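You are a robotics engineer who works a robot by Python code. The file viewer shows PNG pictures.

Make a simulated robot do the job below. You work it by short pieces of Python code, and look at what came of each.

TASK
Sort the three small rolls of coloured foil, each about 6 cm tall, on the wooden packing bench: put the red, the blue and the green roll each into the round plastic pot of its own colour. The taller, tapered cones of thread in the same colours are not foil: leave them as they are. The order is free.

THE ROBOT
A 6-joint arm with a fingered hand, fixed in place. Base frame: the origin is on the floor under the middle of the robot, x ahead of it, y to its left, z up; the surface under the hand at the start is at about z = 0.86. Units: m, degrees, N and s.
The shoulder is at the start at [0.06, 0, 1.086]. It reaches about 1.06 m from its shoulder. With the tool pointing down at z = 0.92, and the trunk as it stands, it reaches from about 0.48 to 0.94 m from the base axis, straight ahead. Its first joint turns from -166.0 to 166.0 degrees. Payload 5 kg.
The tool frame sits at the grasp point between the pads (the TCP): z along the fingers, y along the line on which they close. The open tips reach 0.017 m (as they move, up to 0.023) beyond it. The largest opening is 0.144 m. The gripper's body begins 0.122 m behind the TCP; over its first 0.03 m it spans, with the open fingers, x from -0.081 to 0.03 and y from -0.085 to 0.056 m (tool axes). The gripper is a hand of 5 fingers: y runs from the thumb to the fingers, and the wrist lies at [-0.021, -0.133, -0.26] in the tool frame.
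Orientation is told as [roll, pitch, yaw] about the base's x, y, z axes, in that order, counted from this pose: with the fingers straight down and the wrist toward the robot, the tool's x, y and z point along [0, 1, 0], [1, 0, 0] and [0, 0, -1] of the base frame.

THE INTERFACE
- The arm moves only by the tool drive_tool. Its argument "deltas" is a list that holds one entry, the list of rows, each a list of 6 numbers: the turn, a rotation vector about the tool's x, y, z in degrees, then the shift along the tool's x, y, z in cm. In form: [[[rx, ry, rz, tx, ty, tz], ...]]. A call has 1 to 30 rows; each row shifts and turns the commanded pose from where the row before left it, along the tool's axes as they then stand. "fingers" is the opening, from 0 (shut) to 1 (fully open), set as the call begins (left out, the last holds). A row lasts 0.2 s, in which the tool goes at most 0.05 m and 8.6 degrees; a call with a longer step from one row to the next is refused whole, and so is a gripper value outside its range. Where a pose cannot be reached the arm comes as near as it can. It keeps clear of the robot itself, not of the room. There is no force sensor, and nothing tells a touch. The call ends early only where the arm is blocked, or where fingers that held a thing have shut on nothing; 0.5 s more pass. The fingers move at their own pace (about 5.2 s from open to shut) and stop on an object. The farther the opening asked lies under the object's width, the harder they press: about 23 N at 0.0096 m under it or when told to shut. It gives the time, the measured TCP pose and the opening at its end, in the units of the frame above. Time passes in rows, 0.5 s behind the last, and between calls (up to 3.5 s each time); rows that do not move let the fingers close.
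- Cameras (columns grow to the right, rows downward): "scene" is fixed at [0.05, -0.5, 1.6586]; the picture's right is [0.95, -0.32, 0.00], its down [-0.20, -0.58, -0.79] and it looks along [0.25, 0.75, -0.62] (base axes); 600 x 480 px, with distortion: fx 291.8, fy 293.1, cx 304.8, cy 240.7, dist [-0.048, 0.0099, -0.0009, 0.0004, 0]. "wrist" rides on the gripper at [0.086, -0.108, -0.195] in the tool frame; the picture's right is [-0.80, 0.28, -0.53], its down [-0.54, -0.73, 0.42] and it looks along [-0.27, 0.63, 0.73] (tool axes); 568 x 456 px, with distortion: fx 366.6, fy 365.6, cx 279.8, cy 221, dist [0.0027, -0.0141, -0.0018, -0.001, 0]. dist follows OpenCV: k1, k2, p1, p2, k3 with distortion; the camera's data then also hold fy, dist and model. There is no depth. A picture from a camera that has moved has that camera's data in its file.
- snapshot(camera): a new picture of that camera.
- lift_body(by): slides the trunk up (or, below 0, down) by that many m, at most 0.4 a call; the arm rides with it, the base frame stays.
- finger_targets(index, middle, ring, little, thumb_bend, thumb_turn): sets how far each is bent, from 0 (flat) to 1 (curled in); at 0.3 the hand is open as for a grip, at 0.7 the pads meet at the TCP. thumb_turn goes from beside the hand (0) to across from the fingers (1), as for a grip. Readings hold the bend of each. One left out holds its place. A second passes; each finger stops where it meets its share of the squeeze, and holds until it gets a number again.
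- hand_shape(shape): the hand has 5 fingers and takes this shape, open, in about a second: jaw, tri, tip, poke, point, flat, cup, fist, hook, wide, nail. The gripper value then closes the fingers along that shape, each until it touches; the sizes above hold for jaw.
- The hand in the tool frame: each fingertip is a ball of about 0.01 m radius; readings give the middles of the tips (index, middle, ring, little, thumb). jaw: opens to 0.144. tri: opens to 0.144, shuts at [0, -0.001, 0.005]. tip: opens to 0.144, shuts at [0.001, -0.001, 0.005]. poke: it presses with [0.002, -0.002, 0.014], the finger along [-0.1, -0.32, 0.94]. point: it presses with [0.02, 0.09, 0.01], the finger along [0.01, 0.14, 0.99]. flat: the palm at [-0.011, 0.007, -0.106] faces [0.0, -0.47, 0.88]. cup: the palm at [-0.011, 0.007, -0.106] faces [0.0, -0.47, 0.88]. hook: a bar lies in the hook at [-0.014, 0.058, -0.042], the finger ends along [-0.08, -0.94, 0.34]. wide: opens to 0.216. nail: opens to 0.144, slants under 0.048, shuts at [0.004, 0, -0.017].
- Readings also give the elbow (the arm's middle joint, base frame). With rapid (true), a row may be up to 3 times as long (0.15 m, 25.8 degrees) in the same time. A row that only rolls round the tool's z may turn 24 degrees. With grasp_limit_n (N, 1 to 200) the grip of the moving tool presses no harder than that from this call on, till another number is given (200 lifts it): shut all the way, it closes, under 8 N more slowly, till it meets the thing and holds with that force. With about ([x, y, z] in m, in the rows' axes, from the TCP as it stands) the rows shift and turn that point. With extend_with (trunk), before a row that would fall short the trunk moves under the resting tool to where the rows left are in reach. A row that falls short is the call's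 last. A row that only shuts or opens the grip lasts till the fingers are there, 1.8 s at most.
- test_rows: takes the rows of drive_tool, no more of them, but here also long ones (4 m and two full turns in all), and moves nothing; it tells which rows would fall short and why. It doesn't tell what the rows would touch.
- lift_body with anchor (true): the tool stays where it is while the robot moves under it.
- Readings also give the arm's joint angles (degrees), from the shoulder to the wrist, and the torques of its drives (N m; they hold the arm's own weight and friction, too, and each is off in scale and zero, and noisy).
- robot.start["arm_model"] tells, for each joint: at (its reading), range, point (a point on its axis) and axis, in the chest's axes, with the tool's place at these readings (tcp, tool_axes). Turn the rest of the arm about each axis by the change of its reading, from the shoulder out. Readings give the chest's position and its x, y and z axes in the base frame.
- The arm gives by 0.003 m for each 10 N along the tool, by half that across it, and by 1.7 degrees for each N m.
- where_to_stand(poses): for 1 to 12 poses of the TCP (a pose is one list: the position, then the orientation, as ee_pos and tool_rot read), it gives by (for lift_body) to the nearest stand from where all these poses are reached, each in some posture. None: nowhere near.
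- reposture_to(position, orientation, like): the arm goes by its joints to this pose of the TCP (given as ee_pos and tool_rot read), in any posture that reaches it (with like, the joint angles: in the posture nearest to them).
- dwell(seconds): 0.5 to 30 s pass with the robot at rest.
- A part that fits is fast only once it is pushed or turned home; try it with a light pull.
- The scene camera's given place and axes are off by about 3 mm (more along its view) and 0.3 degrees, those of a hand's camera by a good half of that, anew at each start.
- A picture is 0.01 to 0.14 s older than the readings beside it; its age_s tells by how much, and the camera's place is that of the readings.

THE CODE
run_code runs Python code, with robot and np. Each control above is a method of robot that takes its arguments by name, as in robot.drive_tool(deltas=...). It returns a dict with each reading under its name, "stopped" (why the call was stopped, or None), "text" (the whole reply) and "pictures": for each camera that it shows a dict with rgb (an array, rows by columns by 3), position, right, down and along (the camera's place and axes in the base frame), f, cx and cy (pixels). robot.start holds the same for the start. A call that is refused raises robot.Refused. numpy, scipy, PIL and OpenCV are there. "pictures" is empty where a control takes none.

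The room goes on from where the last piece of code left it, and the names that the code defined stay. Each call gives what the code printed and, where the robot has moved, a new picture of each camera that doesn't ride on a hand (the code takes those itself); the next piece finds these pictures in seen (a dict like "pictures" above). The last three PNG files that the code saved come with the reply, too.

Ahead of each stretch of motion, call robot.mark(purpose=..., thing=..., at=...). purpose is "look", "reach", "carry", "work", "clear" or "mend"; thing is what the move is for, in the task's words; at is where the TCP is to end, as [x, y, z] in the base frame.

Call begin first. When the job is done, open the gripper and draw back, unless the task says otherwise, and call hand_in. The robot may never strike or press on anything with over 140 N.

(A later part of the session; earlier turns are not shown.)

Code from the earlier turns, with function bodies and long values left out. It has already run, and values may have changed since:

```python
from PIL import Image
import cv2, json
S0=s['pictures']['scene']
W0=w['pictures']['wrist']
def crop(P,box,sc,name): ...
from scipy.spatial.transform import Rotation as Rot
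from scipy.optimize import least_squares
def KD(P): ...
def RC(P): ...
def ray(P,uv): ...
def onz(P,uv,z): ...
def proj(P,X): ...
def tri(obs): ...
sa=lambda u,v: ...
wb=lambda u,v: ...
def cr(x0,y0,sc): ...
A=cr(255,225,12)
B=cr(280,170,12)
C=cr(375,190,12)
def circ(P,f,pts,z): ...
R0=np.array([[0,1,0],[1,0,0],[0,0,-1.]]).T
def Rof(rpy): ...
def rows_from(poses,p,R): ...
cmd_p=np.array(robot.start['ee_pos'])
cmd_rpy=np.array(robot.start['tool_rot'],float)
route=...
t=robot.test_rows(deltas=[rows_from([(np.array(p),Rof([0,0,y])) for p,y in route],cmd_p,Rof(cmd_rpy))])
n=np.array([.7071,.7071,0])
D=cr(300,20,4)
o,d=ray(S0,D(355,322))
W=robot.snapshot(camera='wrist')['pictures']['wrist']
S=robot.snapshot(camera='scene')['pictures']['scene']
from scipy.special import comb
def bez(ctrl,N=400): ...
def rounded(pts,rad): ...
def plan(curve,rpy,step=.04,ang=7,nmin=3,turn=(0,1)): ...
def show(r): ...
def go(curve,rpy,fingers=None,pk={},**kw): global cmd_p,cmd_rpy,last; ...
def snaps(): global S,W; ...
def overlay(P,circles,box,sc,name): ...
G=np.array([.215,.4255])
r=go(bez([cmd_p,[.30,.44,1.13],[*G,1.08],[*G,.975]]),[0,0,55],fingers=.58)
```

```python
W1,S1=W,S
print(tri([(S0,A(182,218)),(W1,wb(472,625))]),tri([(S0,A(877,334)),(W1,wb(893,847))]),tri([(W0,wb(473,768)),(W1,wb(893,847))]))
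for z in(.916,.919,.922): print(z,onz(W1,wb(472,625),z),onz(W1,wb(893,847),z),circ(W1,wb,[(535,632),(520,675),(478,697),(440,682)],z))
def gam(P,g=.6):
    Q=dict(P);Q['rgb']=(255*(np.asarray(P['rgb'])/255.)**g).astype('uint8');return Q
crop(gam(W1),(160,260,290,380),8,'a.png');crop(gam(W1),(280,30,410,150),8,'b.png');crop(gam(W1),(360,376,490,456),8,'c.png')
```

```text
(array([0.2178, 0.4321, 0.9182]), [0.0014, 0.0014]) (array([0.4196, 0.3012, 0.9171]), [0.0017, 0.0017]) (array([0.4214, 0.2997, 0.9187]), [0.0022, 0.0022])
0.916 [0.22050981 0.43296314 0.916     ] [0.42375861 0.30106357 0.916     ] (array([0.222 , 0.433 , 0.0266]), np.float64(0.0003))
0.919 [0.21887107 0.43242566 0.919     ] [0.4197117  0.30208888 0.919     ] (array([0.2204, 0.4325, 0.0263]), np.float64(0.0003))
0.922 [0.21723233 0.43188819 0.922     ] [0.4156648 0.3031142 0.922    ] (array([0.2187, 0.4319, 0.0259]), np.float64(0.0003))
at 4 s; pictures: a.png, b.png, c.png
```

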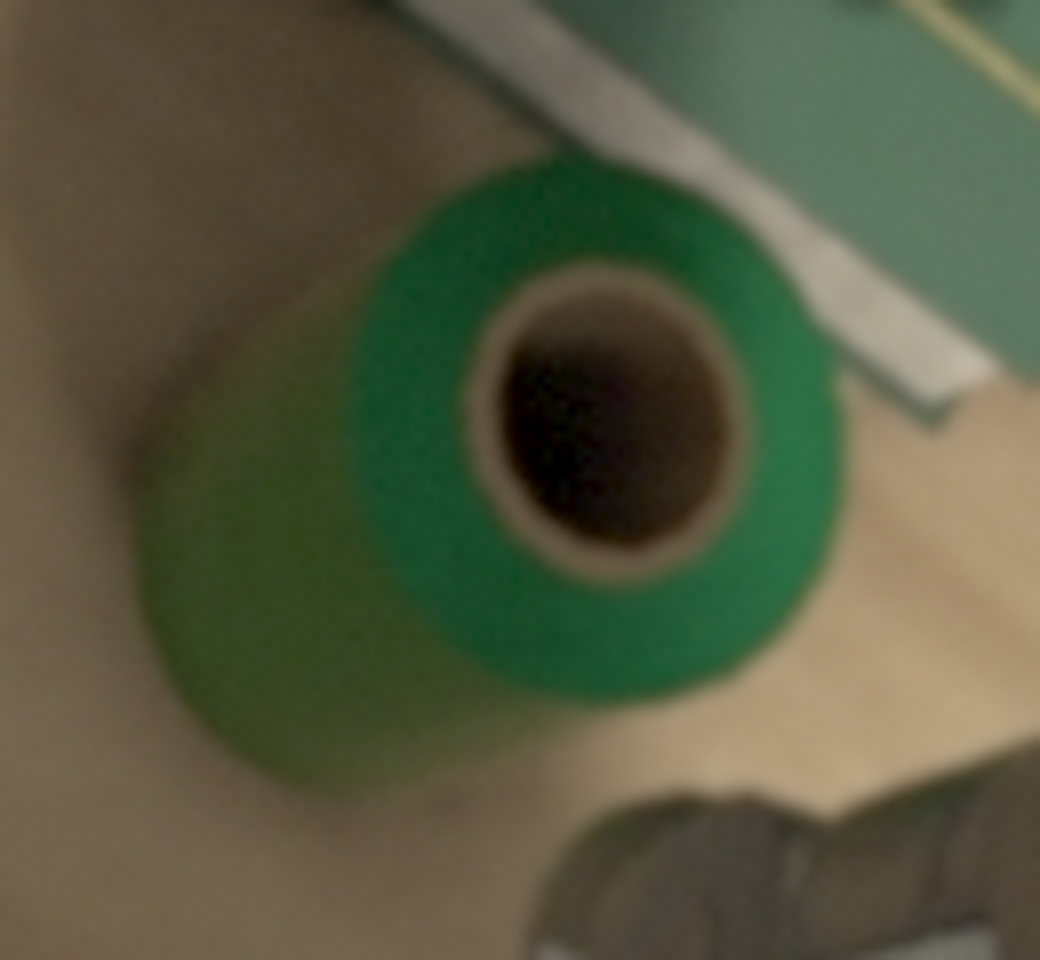

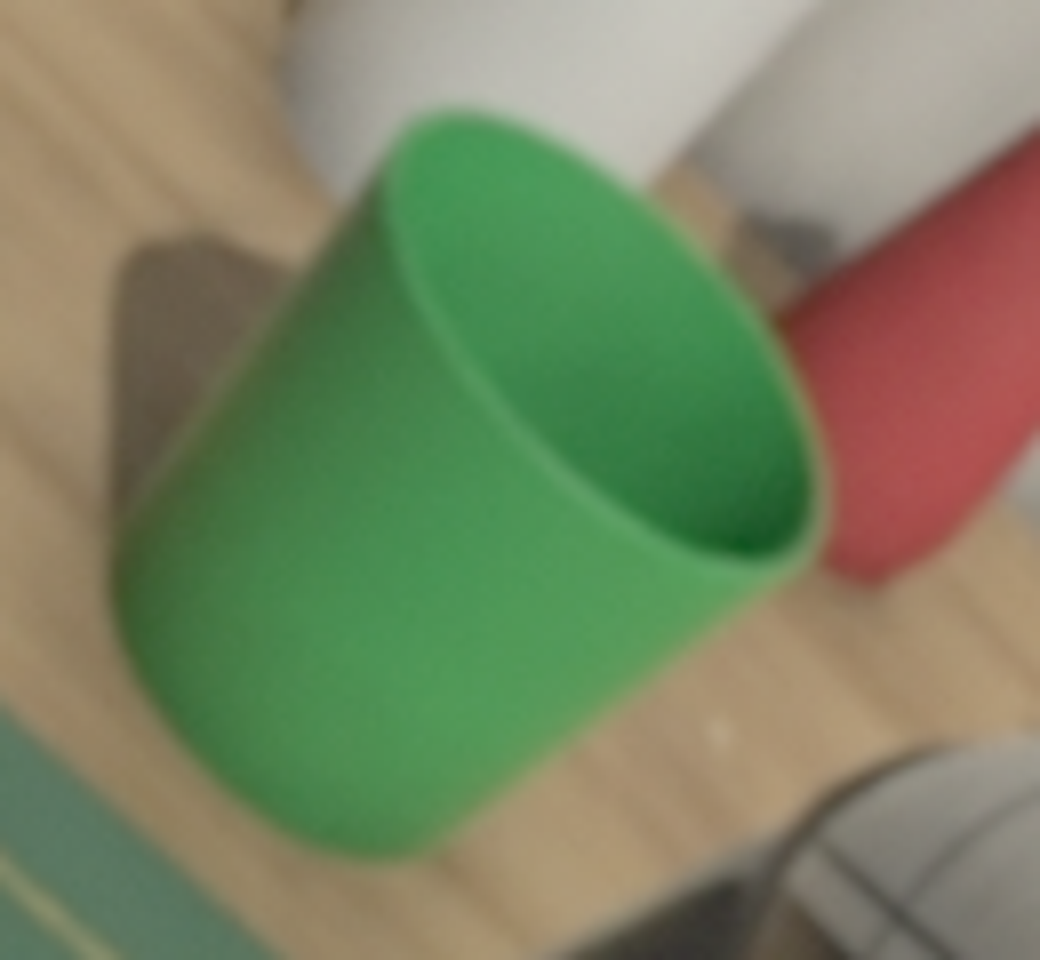

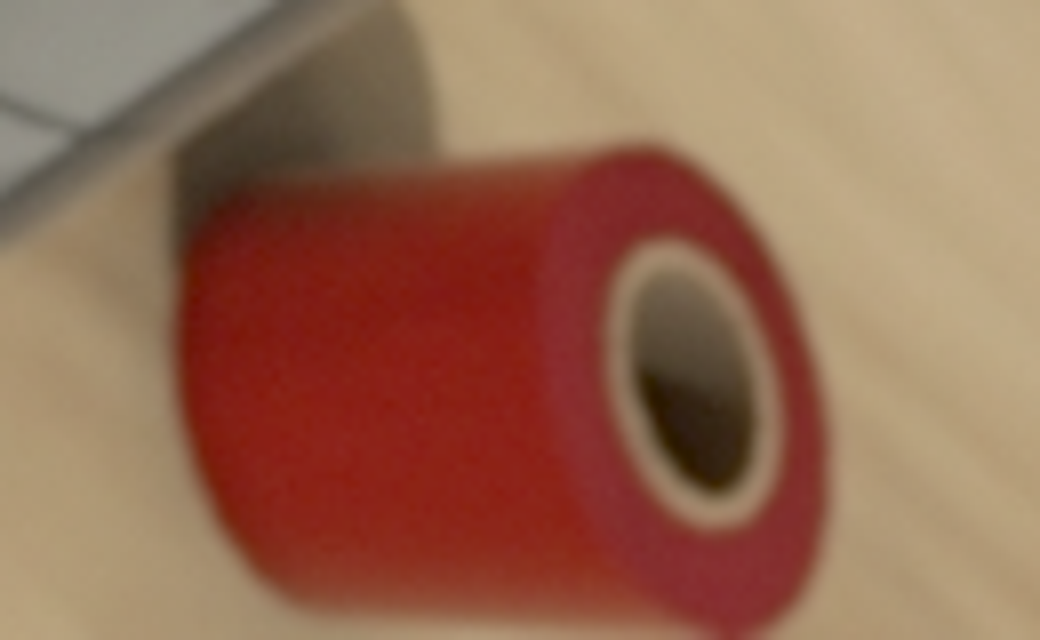

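```python
Ea=cr(160,260,8);Eb=cr(280,30,8);Ec=cr(360,376,8)
obs=[]
def add(P,cam,f,name,part,pts): obs.append((P,cam,name,part,np.array([RC(P)@ray(P,f(*p))[1] for p in pts])))
add(S0,0,A,'rr','top',[(792,335),(875,282),(960,338),(875,385)]);add(S0,0,A,'rr','bot',[(790,475),(868,524),(948,480),(820,512),(920,511)])
add(S0,0,A,'gr','c',[(182,218)]);add(S0,0,A,'gr','bot',[(117,362),(188,404),(263,358),(145,394),(235,392)])
add(S0,0,B,'br','c',[(903,464)]);add(W0,1,wb,'br','c',[(298,263)]);add(W0,1,wb,'br','top',[(260,256),(288,234),(320,244),(336,272),(308,294),(275,283)]);add(W0,1,wb,'br','bot',[(245,305),(258,328),(285,339)])
add(S0,0,B,'gp','top',[(131,297),(190,242),(310,242),(368,295),(250,353)]);add(S0,0,B,'gp','bot',[(155,485),(250,535),(348,485),(195,524),(310,522)])
add(S0,0,B,'bp','top',[(843,558),(965,494),(1113,578),(985,640),(890,618),(1070,525)]);add(S0,0,B,'bp','bot',[(840,762),(955,835),(1068,778),(885,815),(1025,820)])
add(W0,1,wb,'bp','top',[(366,350),(385,315),(418,305),(470,326),(499,382),(485,417),(450,429),(395,405)]);add(W0,1,wb,'bp','bot',[(335,415),(352,452),(395,473)])
add(S0,0,C,'rp','top',[(568,640),(680,572),(800,603),(884,695),(775,764),(640,725)]);add(S0,0,C,'rp','bot',[(520,845),(570,915),(680,957),(765,925)])
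add(W0,1,wb,'rr','top',[(432,768),(445,735),(475,724),(502,738)]);add(W0,1,wb,'rr','bot',[(394,782),(403,808),(427,823)])
add(W1,1,Ea,'gr','c',[(608,420)]);add(W1,1,Ea,'gr','top',[(347,410),(420,215),(575,150),(730,215),(845,450),(790,618),(620,706),(430,615)]);add(W1,1,Ea,'gr','bot',[(133,540),(175,685),(250,767),(335,797)])
add(W1,1,Eb,'gp','top',[(380,195),(455,105),(560,135),(700,235),(800,375),(832,495),(760,574),(620,530),(470,395)]);add(W1,1,Eb,'gp','bot',[(113,590),(150,705),(250,810),(375,863)])
add(W1,1,Ec,'rr','c',[(692,383)]);add(W1,1,Ec,'rr','top',[(535,290),(635,143),(750,220),(830,470),(795,605),(600,520)]);add(W1,1,Ec,'rr','bot',[(176,340),(200,470),(260,575)])
names=['rr','gr','br','rp','gp','bp']
def res(q):
    zt,hr,hp,rr,rpt,rpb=q[12:18];out=[]
    for P,cam,nm,part,d in obs:
        c=q[18+6*cam:24+6*cam];Rm=RC(P);o=P['position']+Rm.T@c[3:];dd=Rot.from_rotvec(c[:3]).apply(d)@Rm
        i=names.index(nm);ce=q[2*i:2*i+2];roll=nm[1]=='r'
        z=zt+(0 if part=='bot' else hr if roll else hp)+(q[30] if part=='c' else 0)
        L=(z-o[2])/dd[:,2];X=o+dd*L[:,None];sg=L.mean()*(.5/292 if cam==0 else .7/366)+.0002
        if part=='c': out+=list((X[0,:2]-ce)/sg)
        else: out+=list((np.linalg.norm(X[:,:2]-ce,axis=1)-(rr if roll else rpt if part=='top' else rpb))/sg)
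    out+=list(q[18:24]/[.004,.004,.004,.003,.003,.005])+list(q[24:30]/[.0025,.0025,.0025,.0015,.0015,.003])+[(zt-.86)/.004,q[30]/.002]
    return np.array(out)
q=np.r_[.42,.3,.219,.432,.665,.552,.814,.167,.443,.718,.633,.438,.86,.06,.09,.026,.049,.042,np.zeros(13)]
def fit():
    global q,POS
    f=least_squares(res,q,x_scale=.001);q=f.x;sd=np.sqrt(np.diag(np.linalg.inv(f.jac.T@f.jac)))
    POS={n:q[2*i:2*i+2].copy() for i,n in enumerate(names)}
    print({n:v.round(4).tolist() for n,v in POS.items()});print('zt,hr,hp,rr,rpt,rpb',q[12:18].round(4),'cams',q[18:].round(4),'rms',np.sqrt(np.mean(f.fun**2)).round(2),'sd',sd[:18].round(4))
fit()
```

```text
{'rr': [0.4159, 0.2992], 'gr': [0.2151, 0.4305], 'br': [0.6652, 0.5551], 'rp': [0.8128, 0.1704], 'gp': [0.4422, 0.721], 'bp': [0.6317, 0.4401]}
zt,hr,hp,rr,rpt,rpb [0.8605 0.0581 0.09   0.0262 0.0495 0.0421] cams [-0.0002 -0.0006  0.0005 -0.0004 -0.0009  0.0038 -0.0029 -0.0043  0.0017
 -0.0009  0.0008 -0.0042  0.0005] rms 0.63 sd [0.0011 0.001  0.001  0.0013 0.002  0.0019 0.0026 0.0022 0.0019 0.0026
 0.0017 0.0016 0.0022 0.0007 0.0008 0.0002 0.0003 0.0008]
at 4 s; pictures: none, as the robot has not moved
```

```python
G=np.array([.216,.4315])
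robot.mark(purpose='reach',thing='green roll of foil',at=[*G,.910])
go(bez([cmd_p,[*G,.955],[*G,.935],[*G,.910]]),[0,-2,55],fingers=.51,pk=dict(step=.022))
def grip(f,n=1,**kw):
    global last
    last=robot.drive_tool(deltas=[[[0.]*6]*n],fingers=f,**kw);show(last);return last
grip(0,grasp_limit_n=12)
snaps();overlay(gam(W),[(*G,.919,.026)],(100,150,400,430),4,'b.png');crop(S,(235,190,325,275),10,'a.png')
```

```text
{'stopped': None, 't': 5.7, 'ee_pos': [0.2168, 0.4311, 0.9103], 'tool_rot': [-0.1, -1.9, 55.1], 'width': 0.0735, 'bend': [0.5, 0.5, 0.95, 0.96, 0.5, 1.0], 'fingertips': [[0.012, 0.0463, 0.0063], [-0.0132, 0.0471, 0.0056], [-0.0353, -0.0098, -0.0777], [-0.0522, -0.012, -0.0872], [-0.0007, -0.0482, 0.0049]], 'joint angles': [-72.9, -4.9, 0.0, 142.2, -69.1, 14.1, 75.4]}
{'stopped': None, 't': 7.6, 'ee_pos': [0.2169, 0.4309, 0.9103], 'tool_rot': [-0.2, -1.9, 55.1], 'width': 0.0463, 'bend': [0.58, 0.58, 0.98, 0.99, 0.57, 1.0], 'fingertips': [[0.0114, 0.0326, 0.0066], [-0.0136, 0.0314, 0.0049], [-0.0353, -0.0094, -0.084], [-0.0502, -0.0112, -0.0943], [0.0002, -0.0359, 0.0037]], 'joint angles': [-72.9, -4.9, 0.0, 142.2, -69.2, 14.2, 75.5]}
at 8 s; pictures: scene, b.png, a.png
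```

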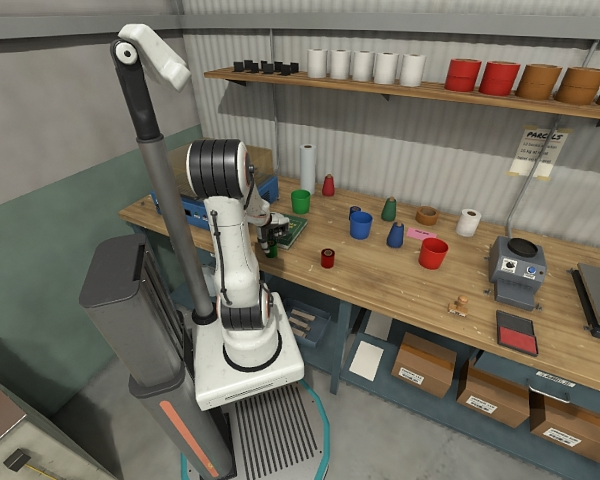

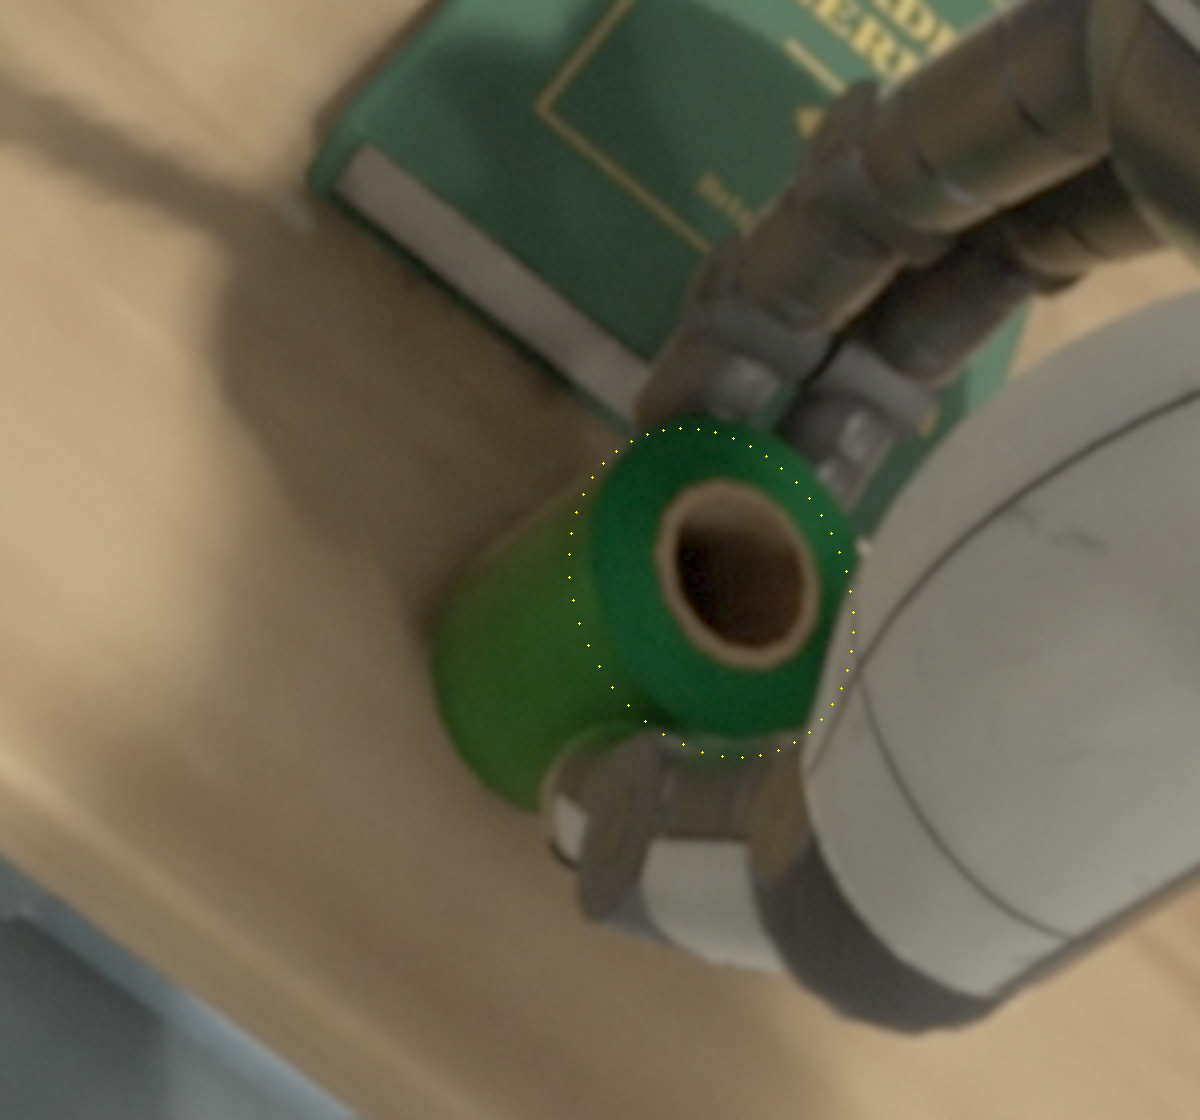

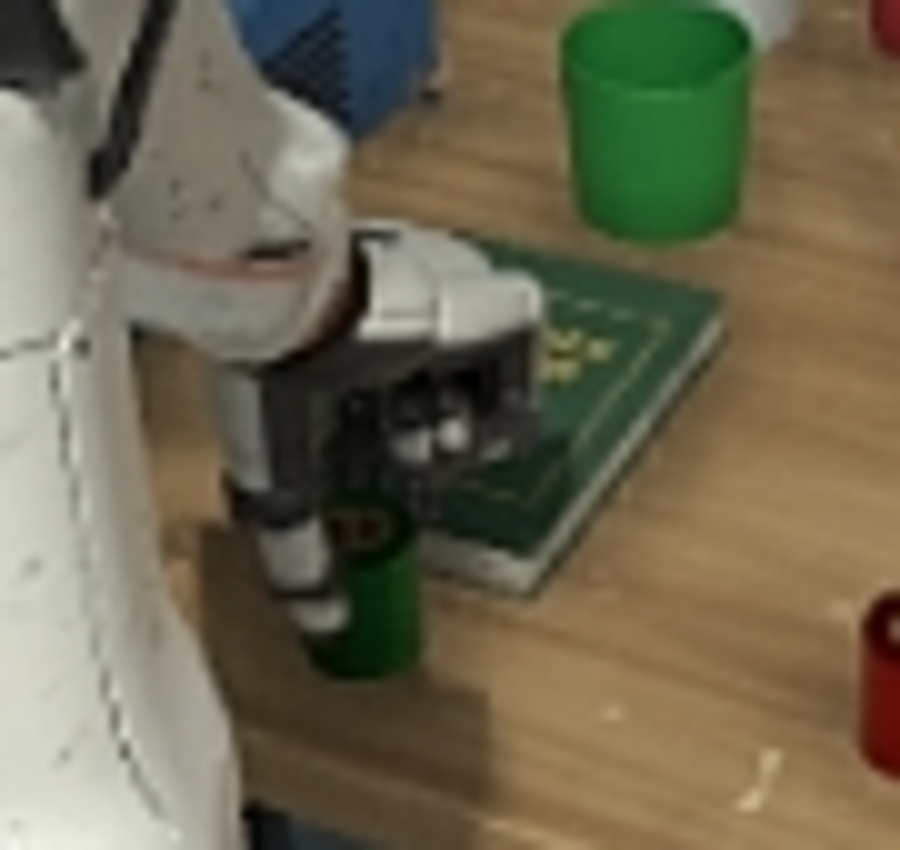

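```python
W2=W
GP=POS['gp'].copy()
robot.mark(purpose='carry',thing='green roll of foil',at=[*GP,.967])
go(rounded([cmd_p,[*G,1.04],[*GP,1.04],[*GP,1.018]],[(.09,.12),(.06,.022)]),[0,-2,55],pk=dict(step=.04))
snaps();overlay(gam(W),[(*GP,.9505,.0495),(*GP,.8605,.042)],(100,150,400,430),4,'b.png');crop(S,(255,140,345,225),10,'a.png')
```

```text
{'stopped': 'stopped in row 7: the held thing left the tool; the commanded pose is now the measured one', 't': 9.4, 'ee_pos': [0.2776, 0.5098, 1.041], 'tool_rot': [0.0, -1.5, 55.1], 'width': 0.0205, 'bend': [0.63, 0.64, 0.95, 0.96, 0.64, 1.0], 'fingertips': [[0.0119, 0.0208, 0.0059], [-0.0124, 0.0208, 0.0061], [-0.0353, -0.0103, -0.0788], [-0.0525, -0.0117, -0.0877], [0.0004, -0.0223, 0.0042]], 'joint angles': [-67.9, -2.4, 0.0, 118.1, -25.7, 31.7, 17.7]}
Traceback (most recent call last):
  File "code10", line 5, in <module>
    go(rounded([cmd_p,[*G,1.04],[*GP,1.04],[*GP,1.018]],[(.09,.12),(.06,.022)]),[0,-2,55],pk=dict(step=.04))
    ~~^^^^^^^^^^^^^^^^^^^^^^^^^^^^^^^^^^^^^^^^^^^^^^^^^^^^^^^^^^^^^^^^^^^^^^^^^^^^^^^^^^^^^^^^^^^^^^^^^^^^^^
  File "code6", line 33, in go
    cmd_p=np.array(r['ee_pos']);cmd_rpy=np.array(r['tool_rot'],float);raise Exception(r['text'])
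                                                                      ^^^^^^^^^^^^^^^^^^^^^^^^^^
Exception: t: 9.4
ee_pos: [0.2776, 0.5098, 1.041]
tool_rot: [0.0, -1.5, 55.1]
width: 0.0205
shape: tri
bend: [0.63, 0.64, 0.95, 0.96, 0.64, 1.0]
fingertips: [[0.0119, 0.0208, 0.0059], [-0.0124, 0.0208, 0.0061], [-0.0353, -0.0103, -0.0788], [-0.0525, -0.0117, -0.0877], [0.0004, -0.0223, 0.0042]]
joint angles: [-67.9, -2.4, 0.0, 118.1, -25.7, 31.7, 17.7]
joint torques: [-0.22, -21.24, -0.89, -20.39, -0.46, -2.22, 0.47]
elbow: [0.07, 0.0212, 1.4395]
joints allow a turn about the tool's z of: [210.0, 0.0]
trunk travel left (down, up): [-0.495, 0.095]
chest position: [-0.0004, 0.0014, 1.0846]
chest axes: [[1.0, 0.0, 0.0], [0.0, 1.0, -0.0013], [0.0, 0.0013, 1.0]]
stopped in row 7: the held thing left the tool; the commanded pose is now the measured one
at 10 s; pictures: scene
```

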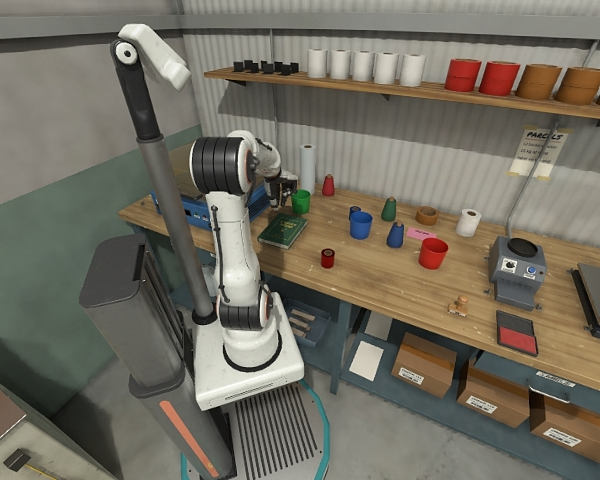

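```python
snaps();crop(gam(W,.7),(0,0,568,456),2,'b.png');crop(gam(S,.7),(110,150,410,480),4,'a.png')
d=np.abs(cv2.GaussianBlur(np.asarray(S['rgb']).astype(float),(3,3),0)-cv2.GaussianBlur(np.asarray(S1['rgb']).astype(float),(3,3),0))
Image.fromarray(np.clip(d*6,0,255).astype('uint8')).resize((1200,960)).save('c.png')
```

```text
at 10 s; pictures: b.png, a.png, c.png
```

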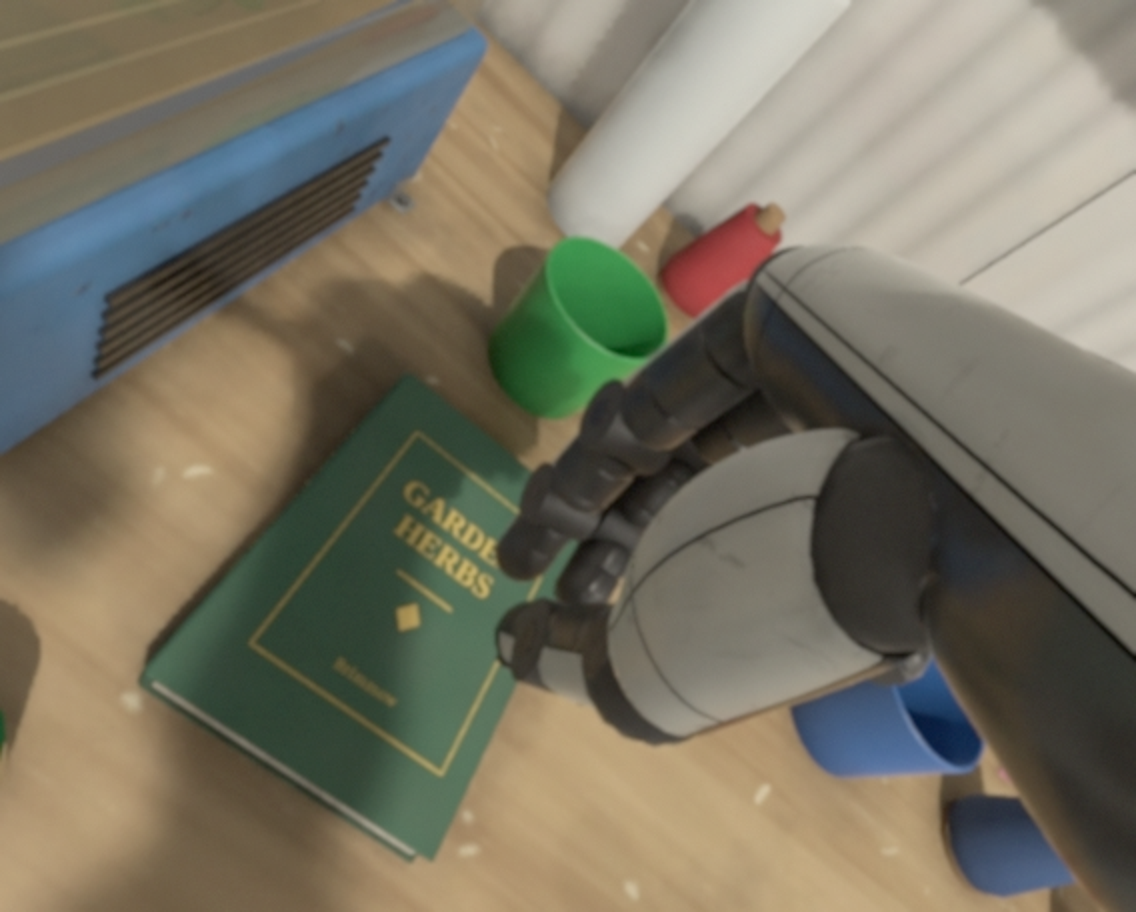

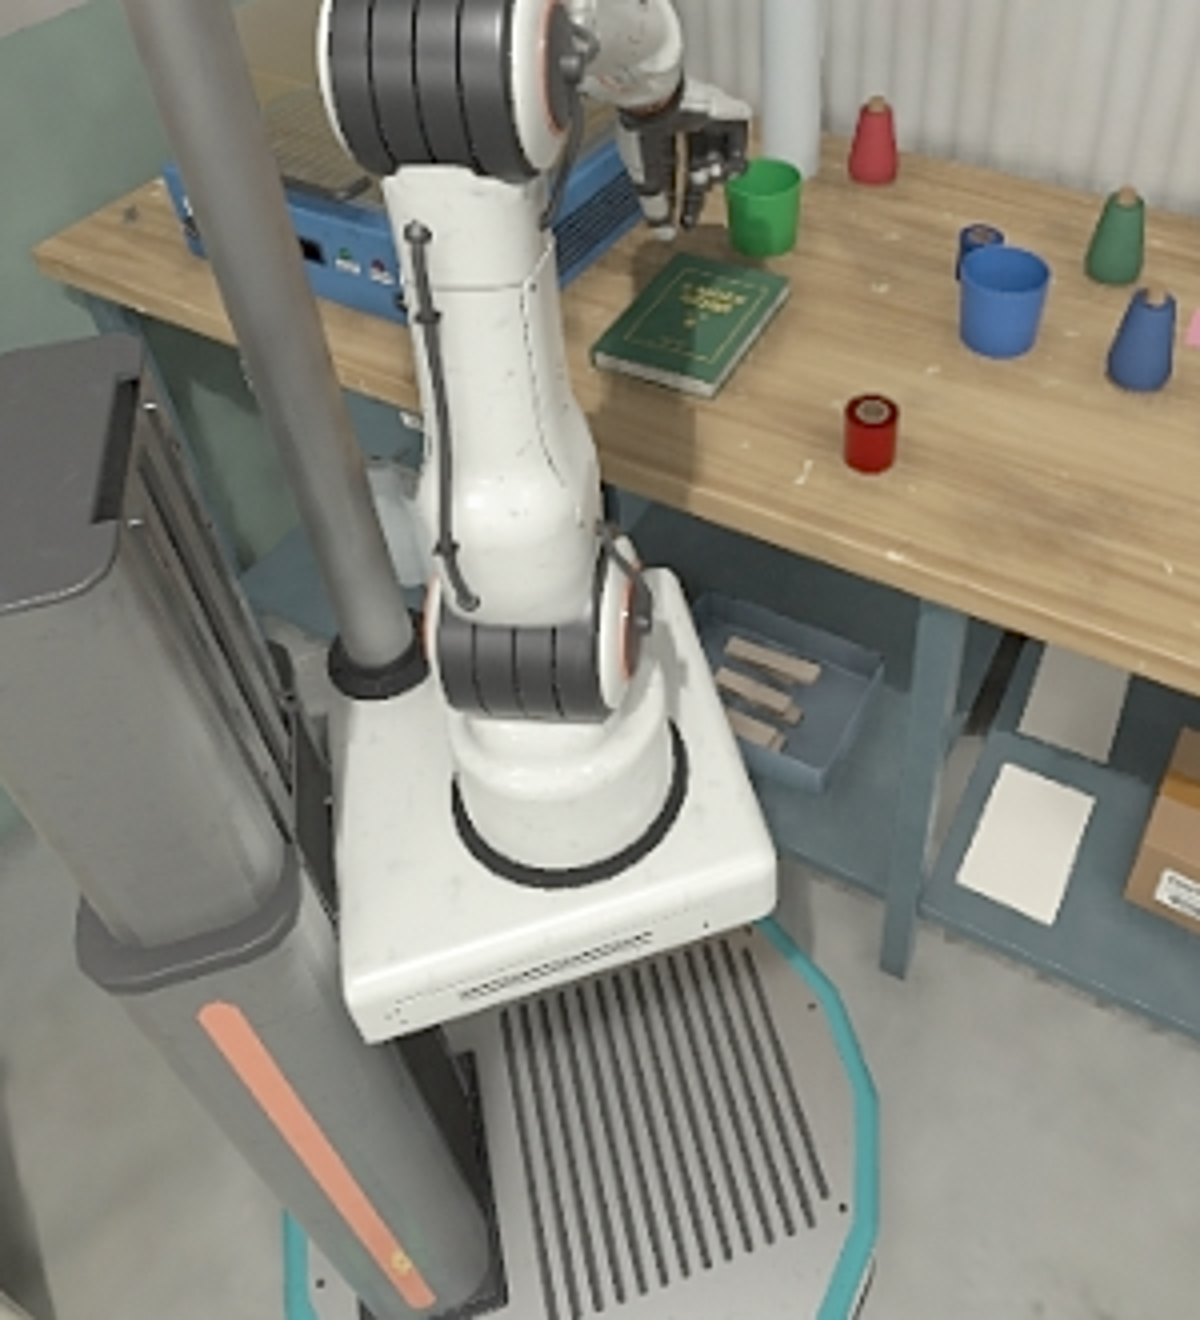

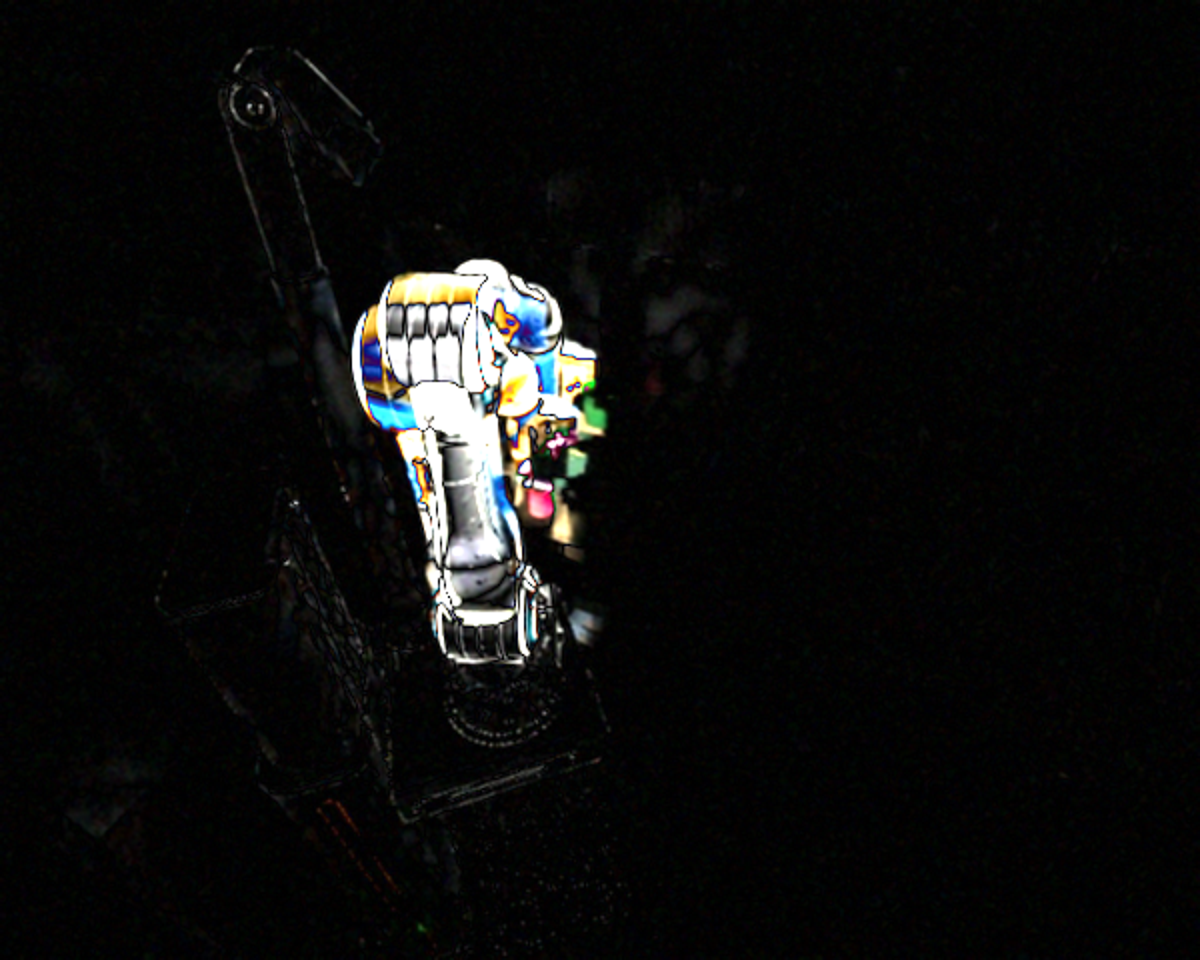

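```python
W3=W
print([onz(W3,wb(0,735),z).round(3) for z in(.86,.887,.915)],onz(W3,wb(40,640),.86))
r=robot.snapshot(camera='wrist');W=r['pictures']['wrist'];print(r['text'])
crop(gam(W3,.7),(0,270,100,420),7,'a.png');crop(gam(W,.7),(0,270,100,420),7,'b.png')
```

```text
[array([0.138, 0.521, 0.86 ]), array([0.139, 0.517, 0.887]), array([0.139, 0.513, 0.915])] [0.15054559 0.55732438 0.86      ]
taken
at 10 s; pictures: a.png, b.png
```

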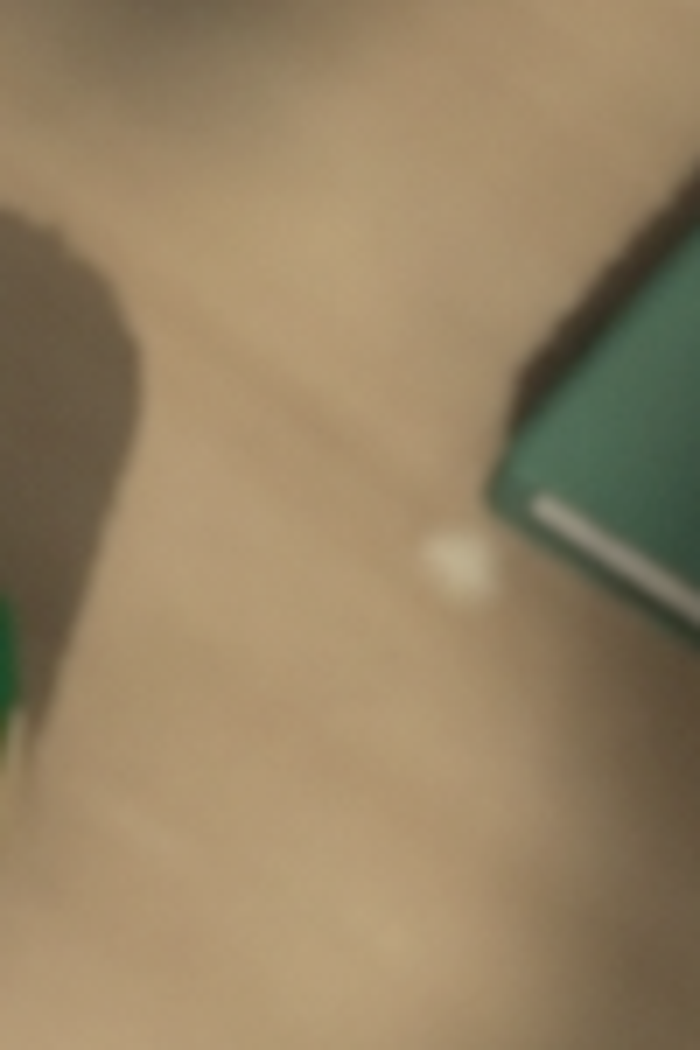

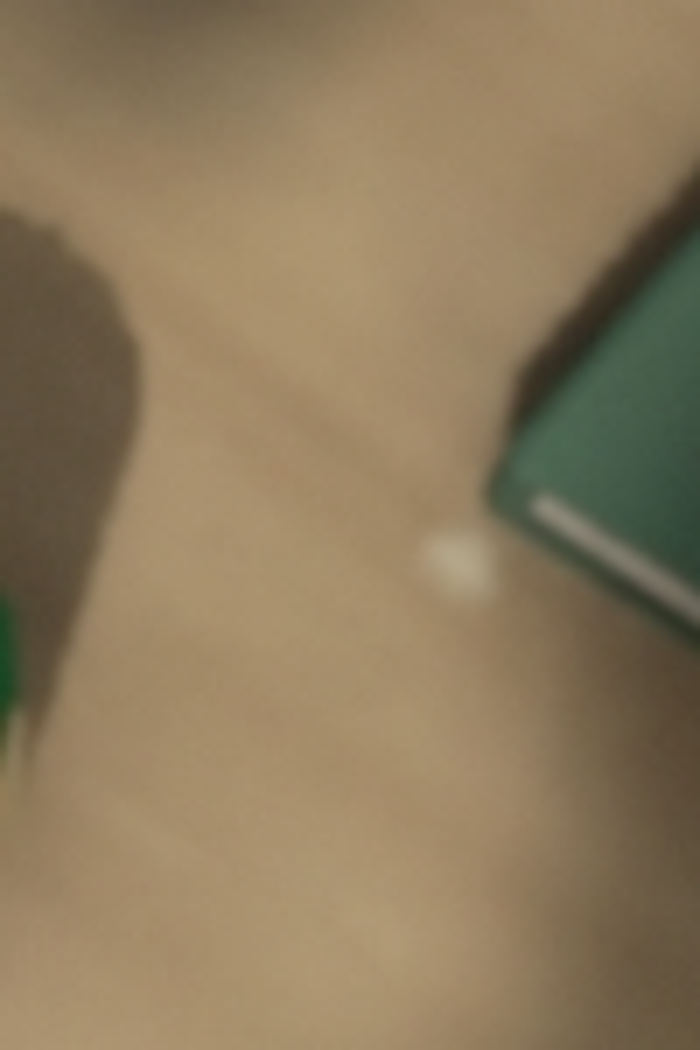

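```python
print('machine base',[onz(W1,wb(*p),.86).round(3) for p in[(40,303),(0,280),(200,225),(500,55),(110,290)]])
print('machine top corner',[onz(W1,wb(45,58),z).round(3) for z in(.95,.98,1.0)])
print('book before/after',onz(W1,wb(525,207),.884).round(3),onz(W3,wb(408,374),.884).round(3),onz(W1,wb(581,615),.884).round(3),onz(W3,wb(432,860),.884).round(3))
p=np.array([0.2169, 0.4309, 0.9103]);R=Rof([-0.2,-1.9,55.1])
tips=np.array([[0.0114, 0.0326, 0.0066], [-0.0136, 0.0314, 0.0049],[0.0002, -0.0359, 0.0037]])@R.T+p
box=(190,190,350,390);sc=6
im=np.array(Image.fromarray(gam(W2,.5)['rgb']).crop(box).resize((160*sc,200*sc),Image.BICUBIC))
for t in tips:
    u,v=(proj(W2,t)[0]-box[:2]+.5)*sc;cv2.circle(im,(int(u),int(v)),int(.01*366/np.linalg.norm(t-W2['position'])*sc),(255,255,0),1)
Image.fromarray(im).save('a.png')
F=cr(100,150,4)
for z in(.916,.919,.922,.925):print(z,(R.T@(onz(W2,F(738,574),z)-p)).round(4))
crop(S0,(130,120,300,250),6,'b.png')
```

```text
machine base [array([0.082, 0.595, 0.86 ]), array([0.068, 0.604, 0.86 ]), array([0.144, 0.651, 0.86 ]), array([0.363, 0.87 , 0.86 ]), array([0.107, 0.606, 0.86 ])]
machine top corner [array([0.08 , 0.634, 0.95 ]), array([0.081, 0.6  , 0.98 ]), array([0.081, 0.578, 1.   ])]
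book before/after [0.328 0.693 0.884] [0.328 0.692 0.884] [0.297 0.437 0.884] [0.296 0.435 0.884]
0.916 [-0.0031  0.0056 -0.0055]
0.919 [-0.0016  0.0037 -0.0086]
0.922 [-0.0001  0.0019 -0.0116]
0.925 [ 0.0013  0.0001 -0.0147]
at 10 s; pictures: a.png, b.png
```

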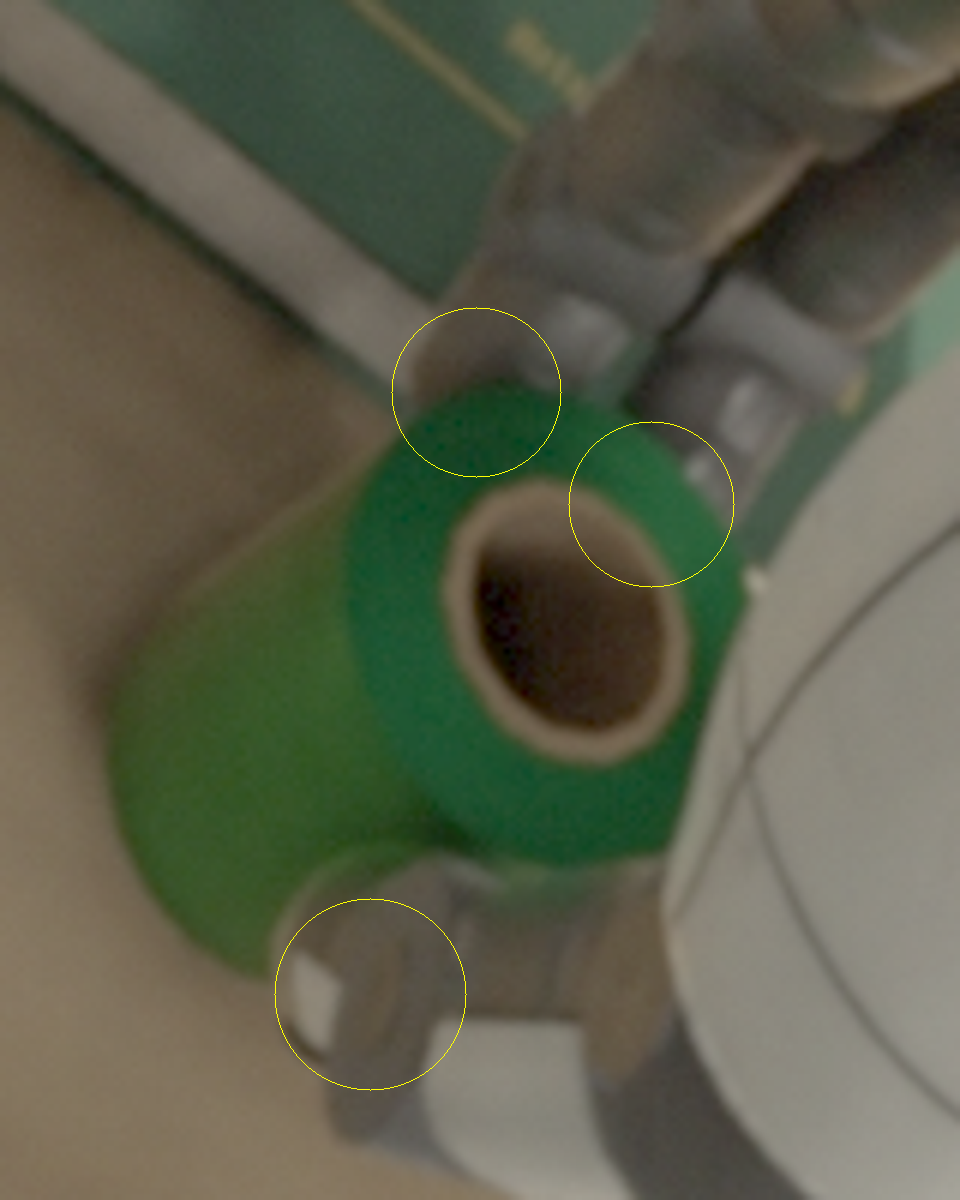

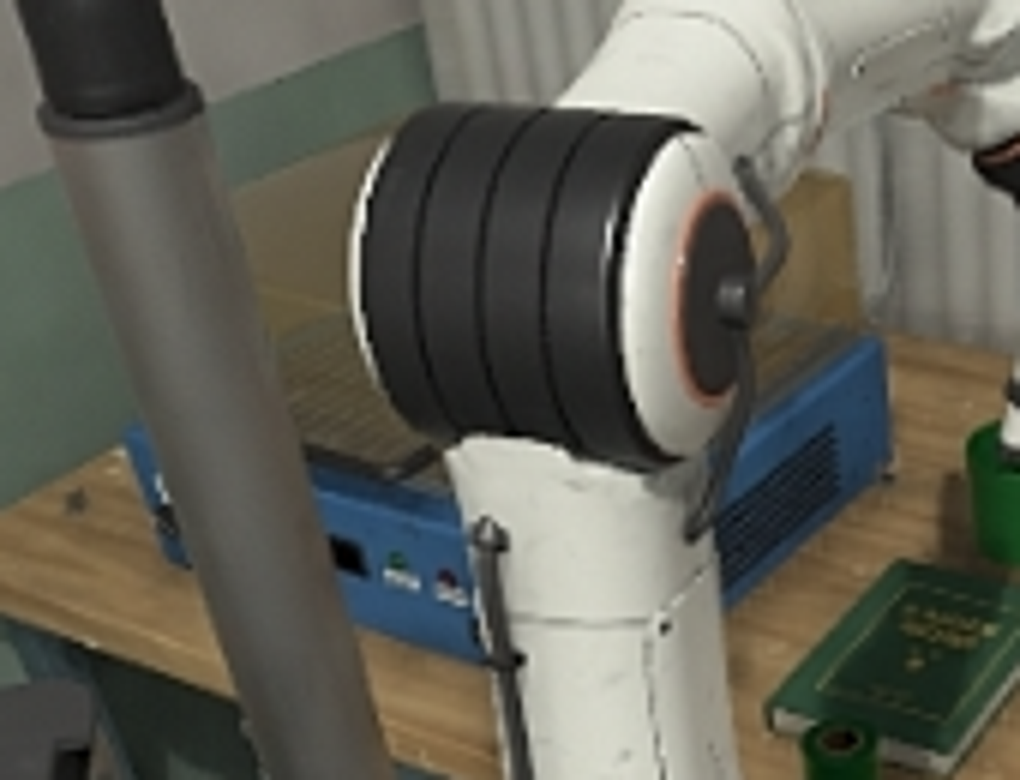

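```python
G=np.array([.115,.511])
robot.mark(purpose='mend',thing='green roll of foil',at=[*G,.902])
go(bez([cmd_p,[.20,.511,1.04],[*G,1.035],[*G,.98]]),[0,-2,48],fingers=.56,pk=dict(step=.028))
snaps();overlay(gam(W,.7),[(*G,.919,.026)],(0,0,568,456),2,'b.png');crop(gam(W),(160,260,290,380),8,'a.png')
```

```text
{'stopped': None, 't': 12.3, 'ee_pos': [0.1154, 0.5117, 0.9793], 'tool_rot': [-0.2, -2.2, 48.1], 'width': 0.0772, 'bend': [0.48, 0.48, 0.95, 0.96, 0.48, 1.0], 'fingertips': [[0.0133, 0.0502, 0.0053], [-0.0122, 0.0504, 0.0058], [-0.0353, -0.0103, -0.0788], [-0.0525, -0.0117, -0.0877], [0.0001, -0.0524, 0.0049]], 'joint angles': [-93.6, -1.0, 0.0, 126.3, -61.2, 41.8, 71.7]}
at 12 s; pictures: scene, b.png, a.png
```

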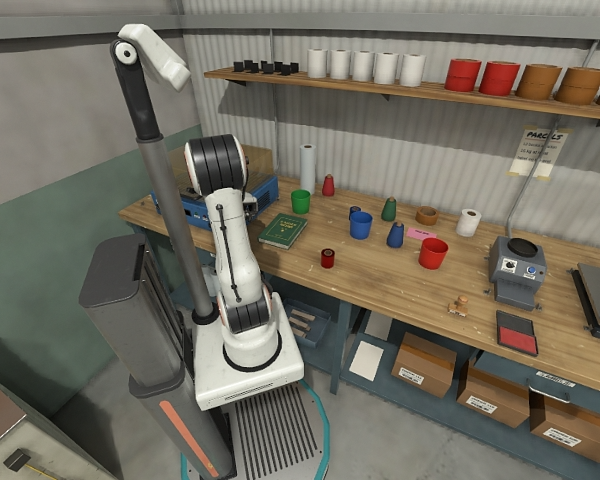

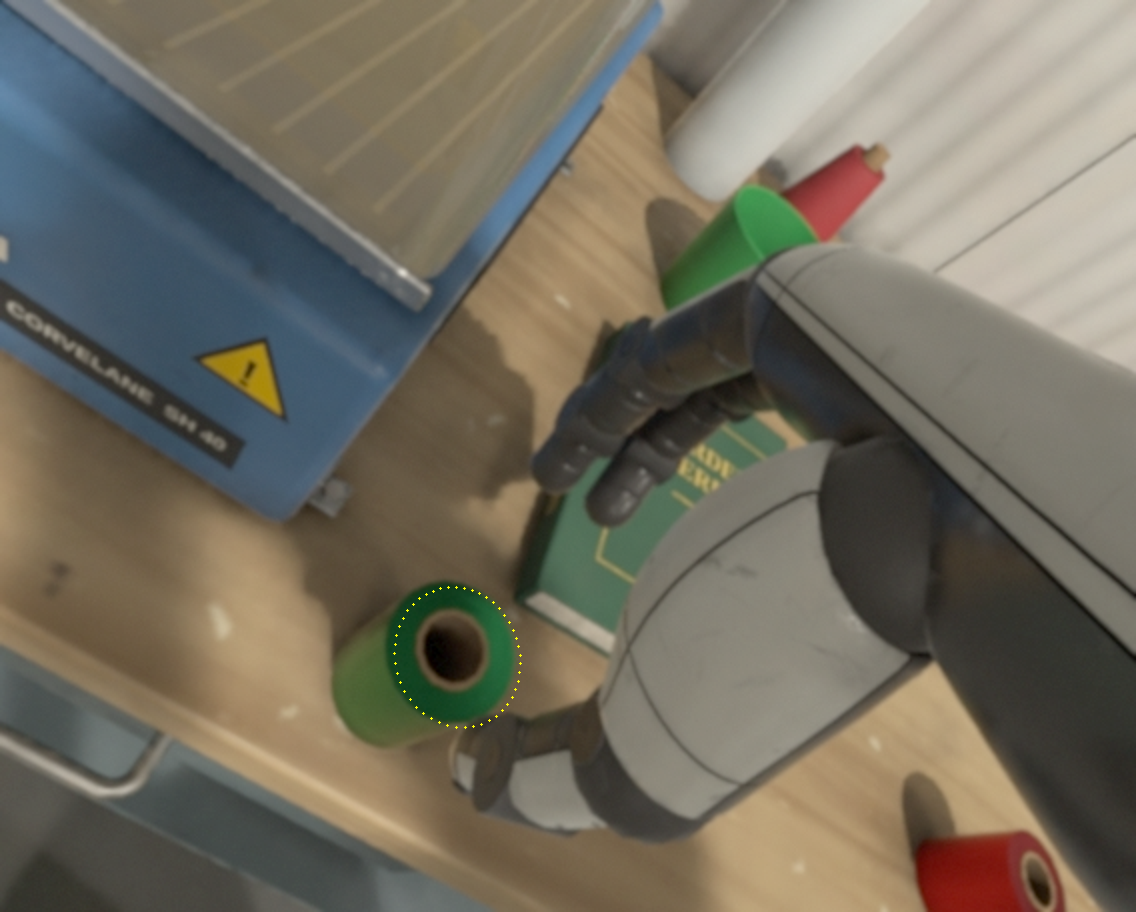

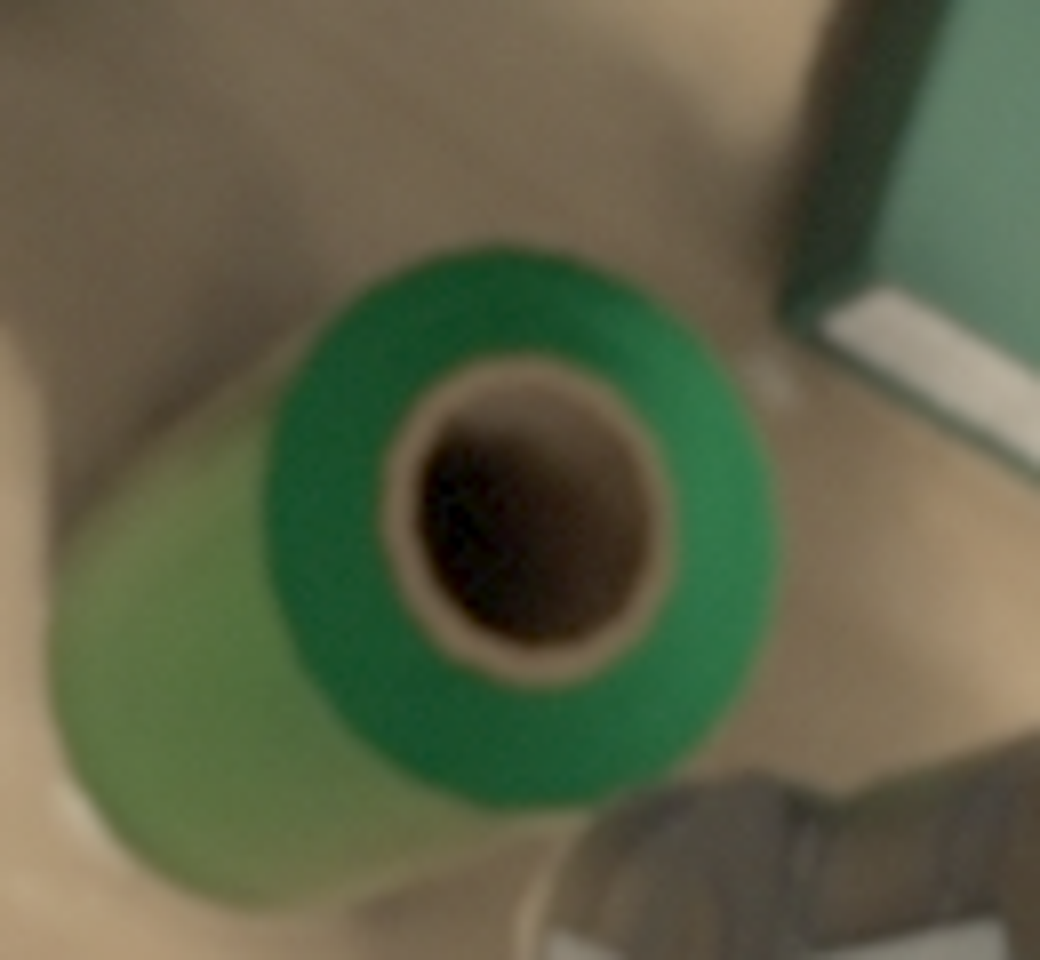

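```python
W4=W
def corr(P,cam=1):
    c=q[18+6*cam:24+6*cam];Rm=RC(P);Q=dict(P);Q['position']=P['position']+Rm.T@c[3:]
    M=Rot.from_rotvec(c[:3]).as_matrix().T@Rm;Q['right'],Q['down'],Q['along']=M;return Q
print('first grip check',R.T@(onz(corr(W2),F(738,574),.919)-p))
g=onz(corr(W4),Ea(528,520),.919);print(g,circ(corr(W4),Ea,[(47,660),(85,790),(165,882),(255,912)],.8605))
G=g[:2].copy()
robot.mark(purpose='mend',thing='green roll of foil',at=[*G,.902])
go(bez([cmd_p,[*G,.955],[*G,.935],[*G,.9025]]),[0,-2,48],fingers=.48,pk=dict(step=.022))
grip(.043/.144,grasp_limit_n=200)
snaps();W5=W;overlay(gam(corr(W)),[(*G,.919,.026)],(100,150,400,430),4,'b.png')
```

```text
first grip check [-0.0003195   0.00024558 -0.00869558]
[0.10813497 0.51158523 0.919     ] (array([0.1091, 0.5119, 0.0271]), np.float64(0.0003))
{'stopped': None, 't': 14.3, 'ee_pos': [0.1098, 0.5121, 0.9011], 'tool_rot': [-0.1, -2.1, 48.1], 'width': 0.0681, 'bend': [0.51, 0.51, 0.95, 0.96, 0.51, 1.0], 'fingertips': [[0.0119, 0.0456, 0.0064], [-0.0136, 0.045, 0.0049], [-0.0357, -0.0104, -0.0782], [-0.0521, -0.012, -0.0874], [0.0, -0.0452, 0.004]], 'joint angles': [-94.5, 7.2, 0.0, 130.0, -75.0, 35.0, 92.9]}
{'stopped': None, 't': 15.4, 'ee_pos': [0.1098, 0.5122, 0.9011], 'tool_rot': [-0.1, -2.2, 48.1], 'width': 0.0471, 'bend': [0.57, 0.57, 0.98, 0.99, 0.57, 1.0], 'fingertips': [[0.0124, 0.0338, 0.0051], [-0.0122, 0.0347, 0.0061], [-0.0354, -0.01, -0.0845], [-0.0518, -0.0098, -0.0936], [0.0005, -0.0314, 0.0041]], 'joint angles': [-94.5, 7.2, 0.0, 130.1, -75.1, 35.0, 93.0]}
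at 15 s; pictures: scene, b.png
```

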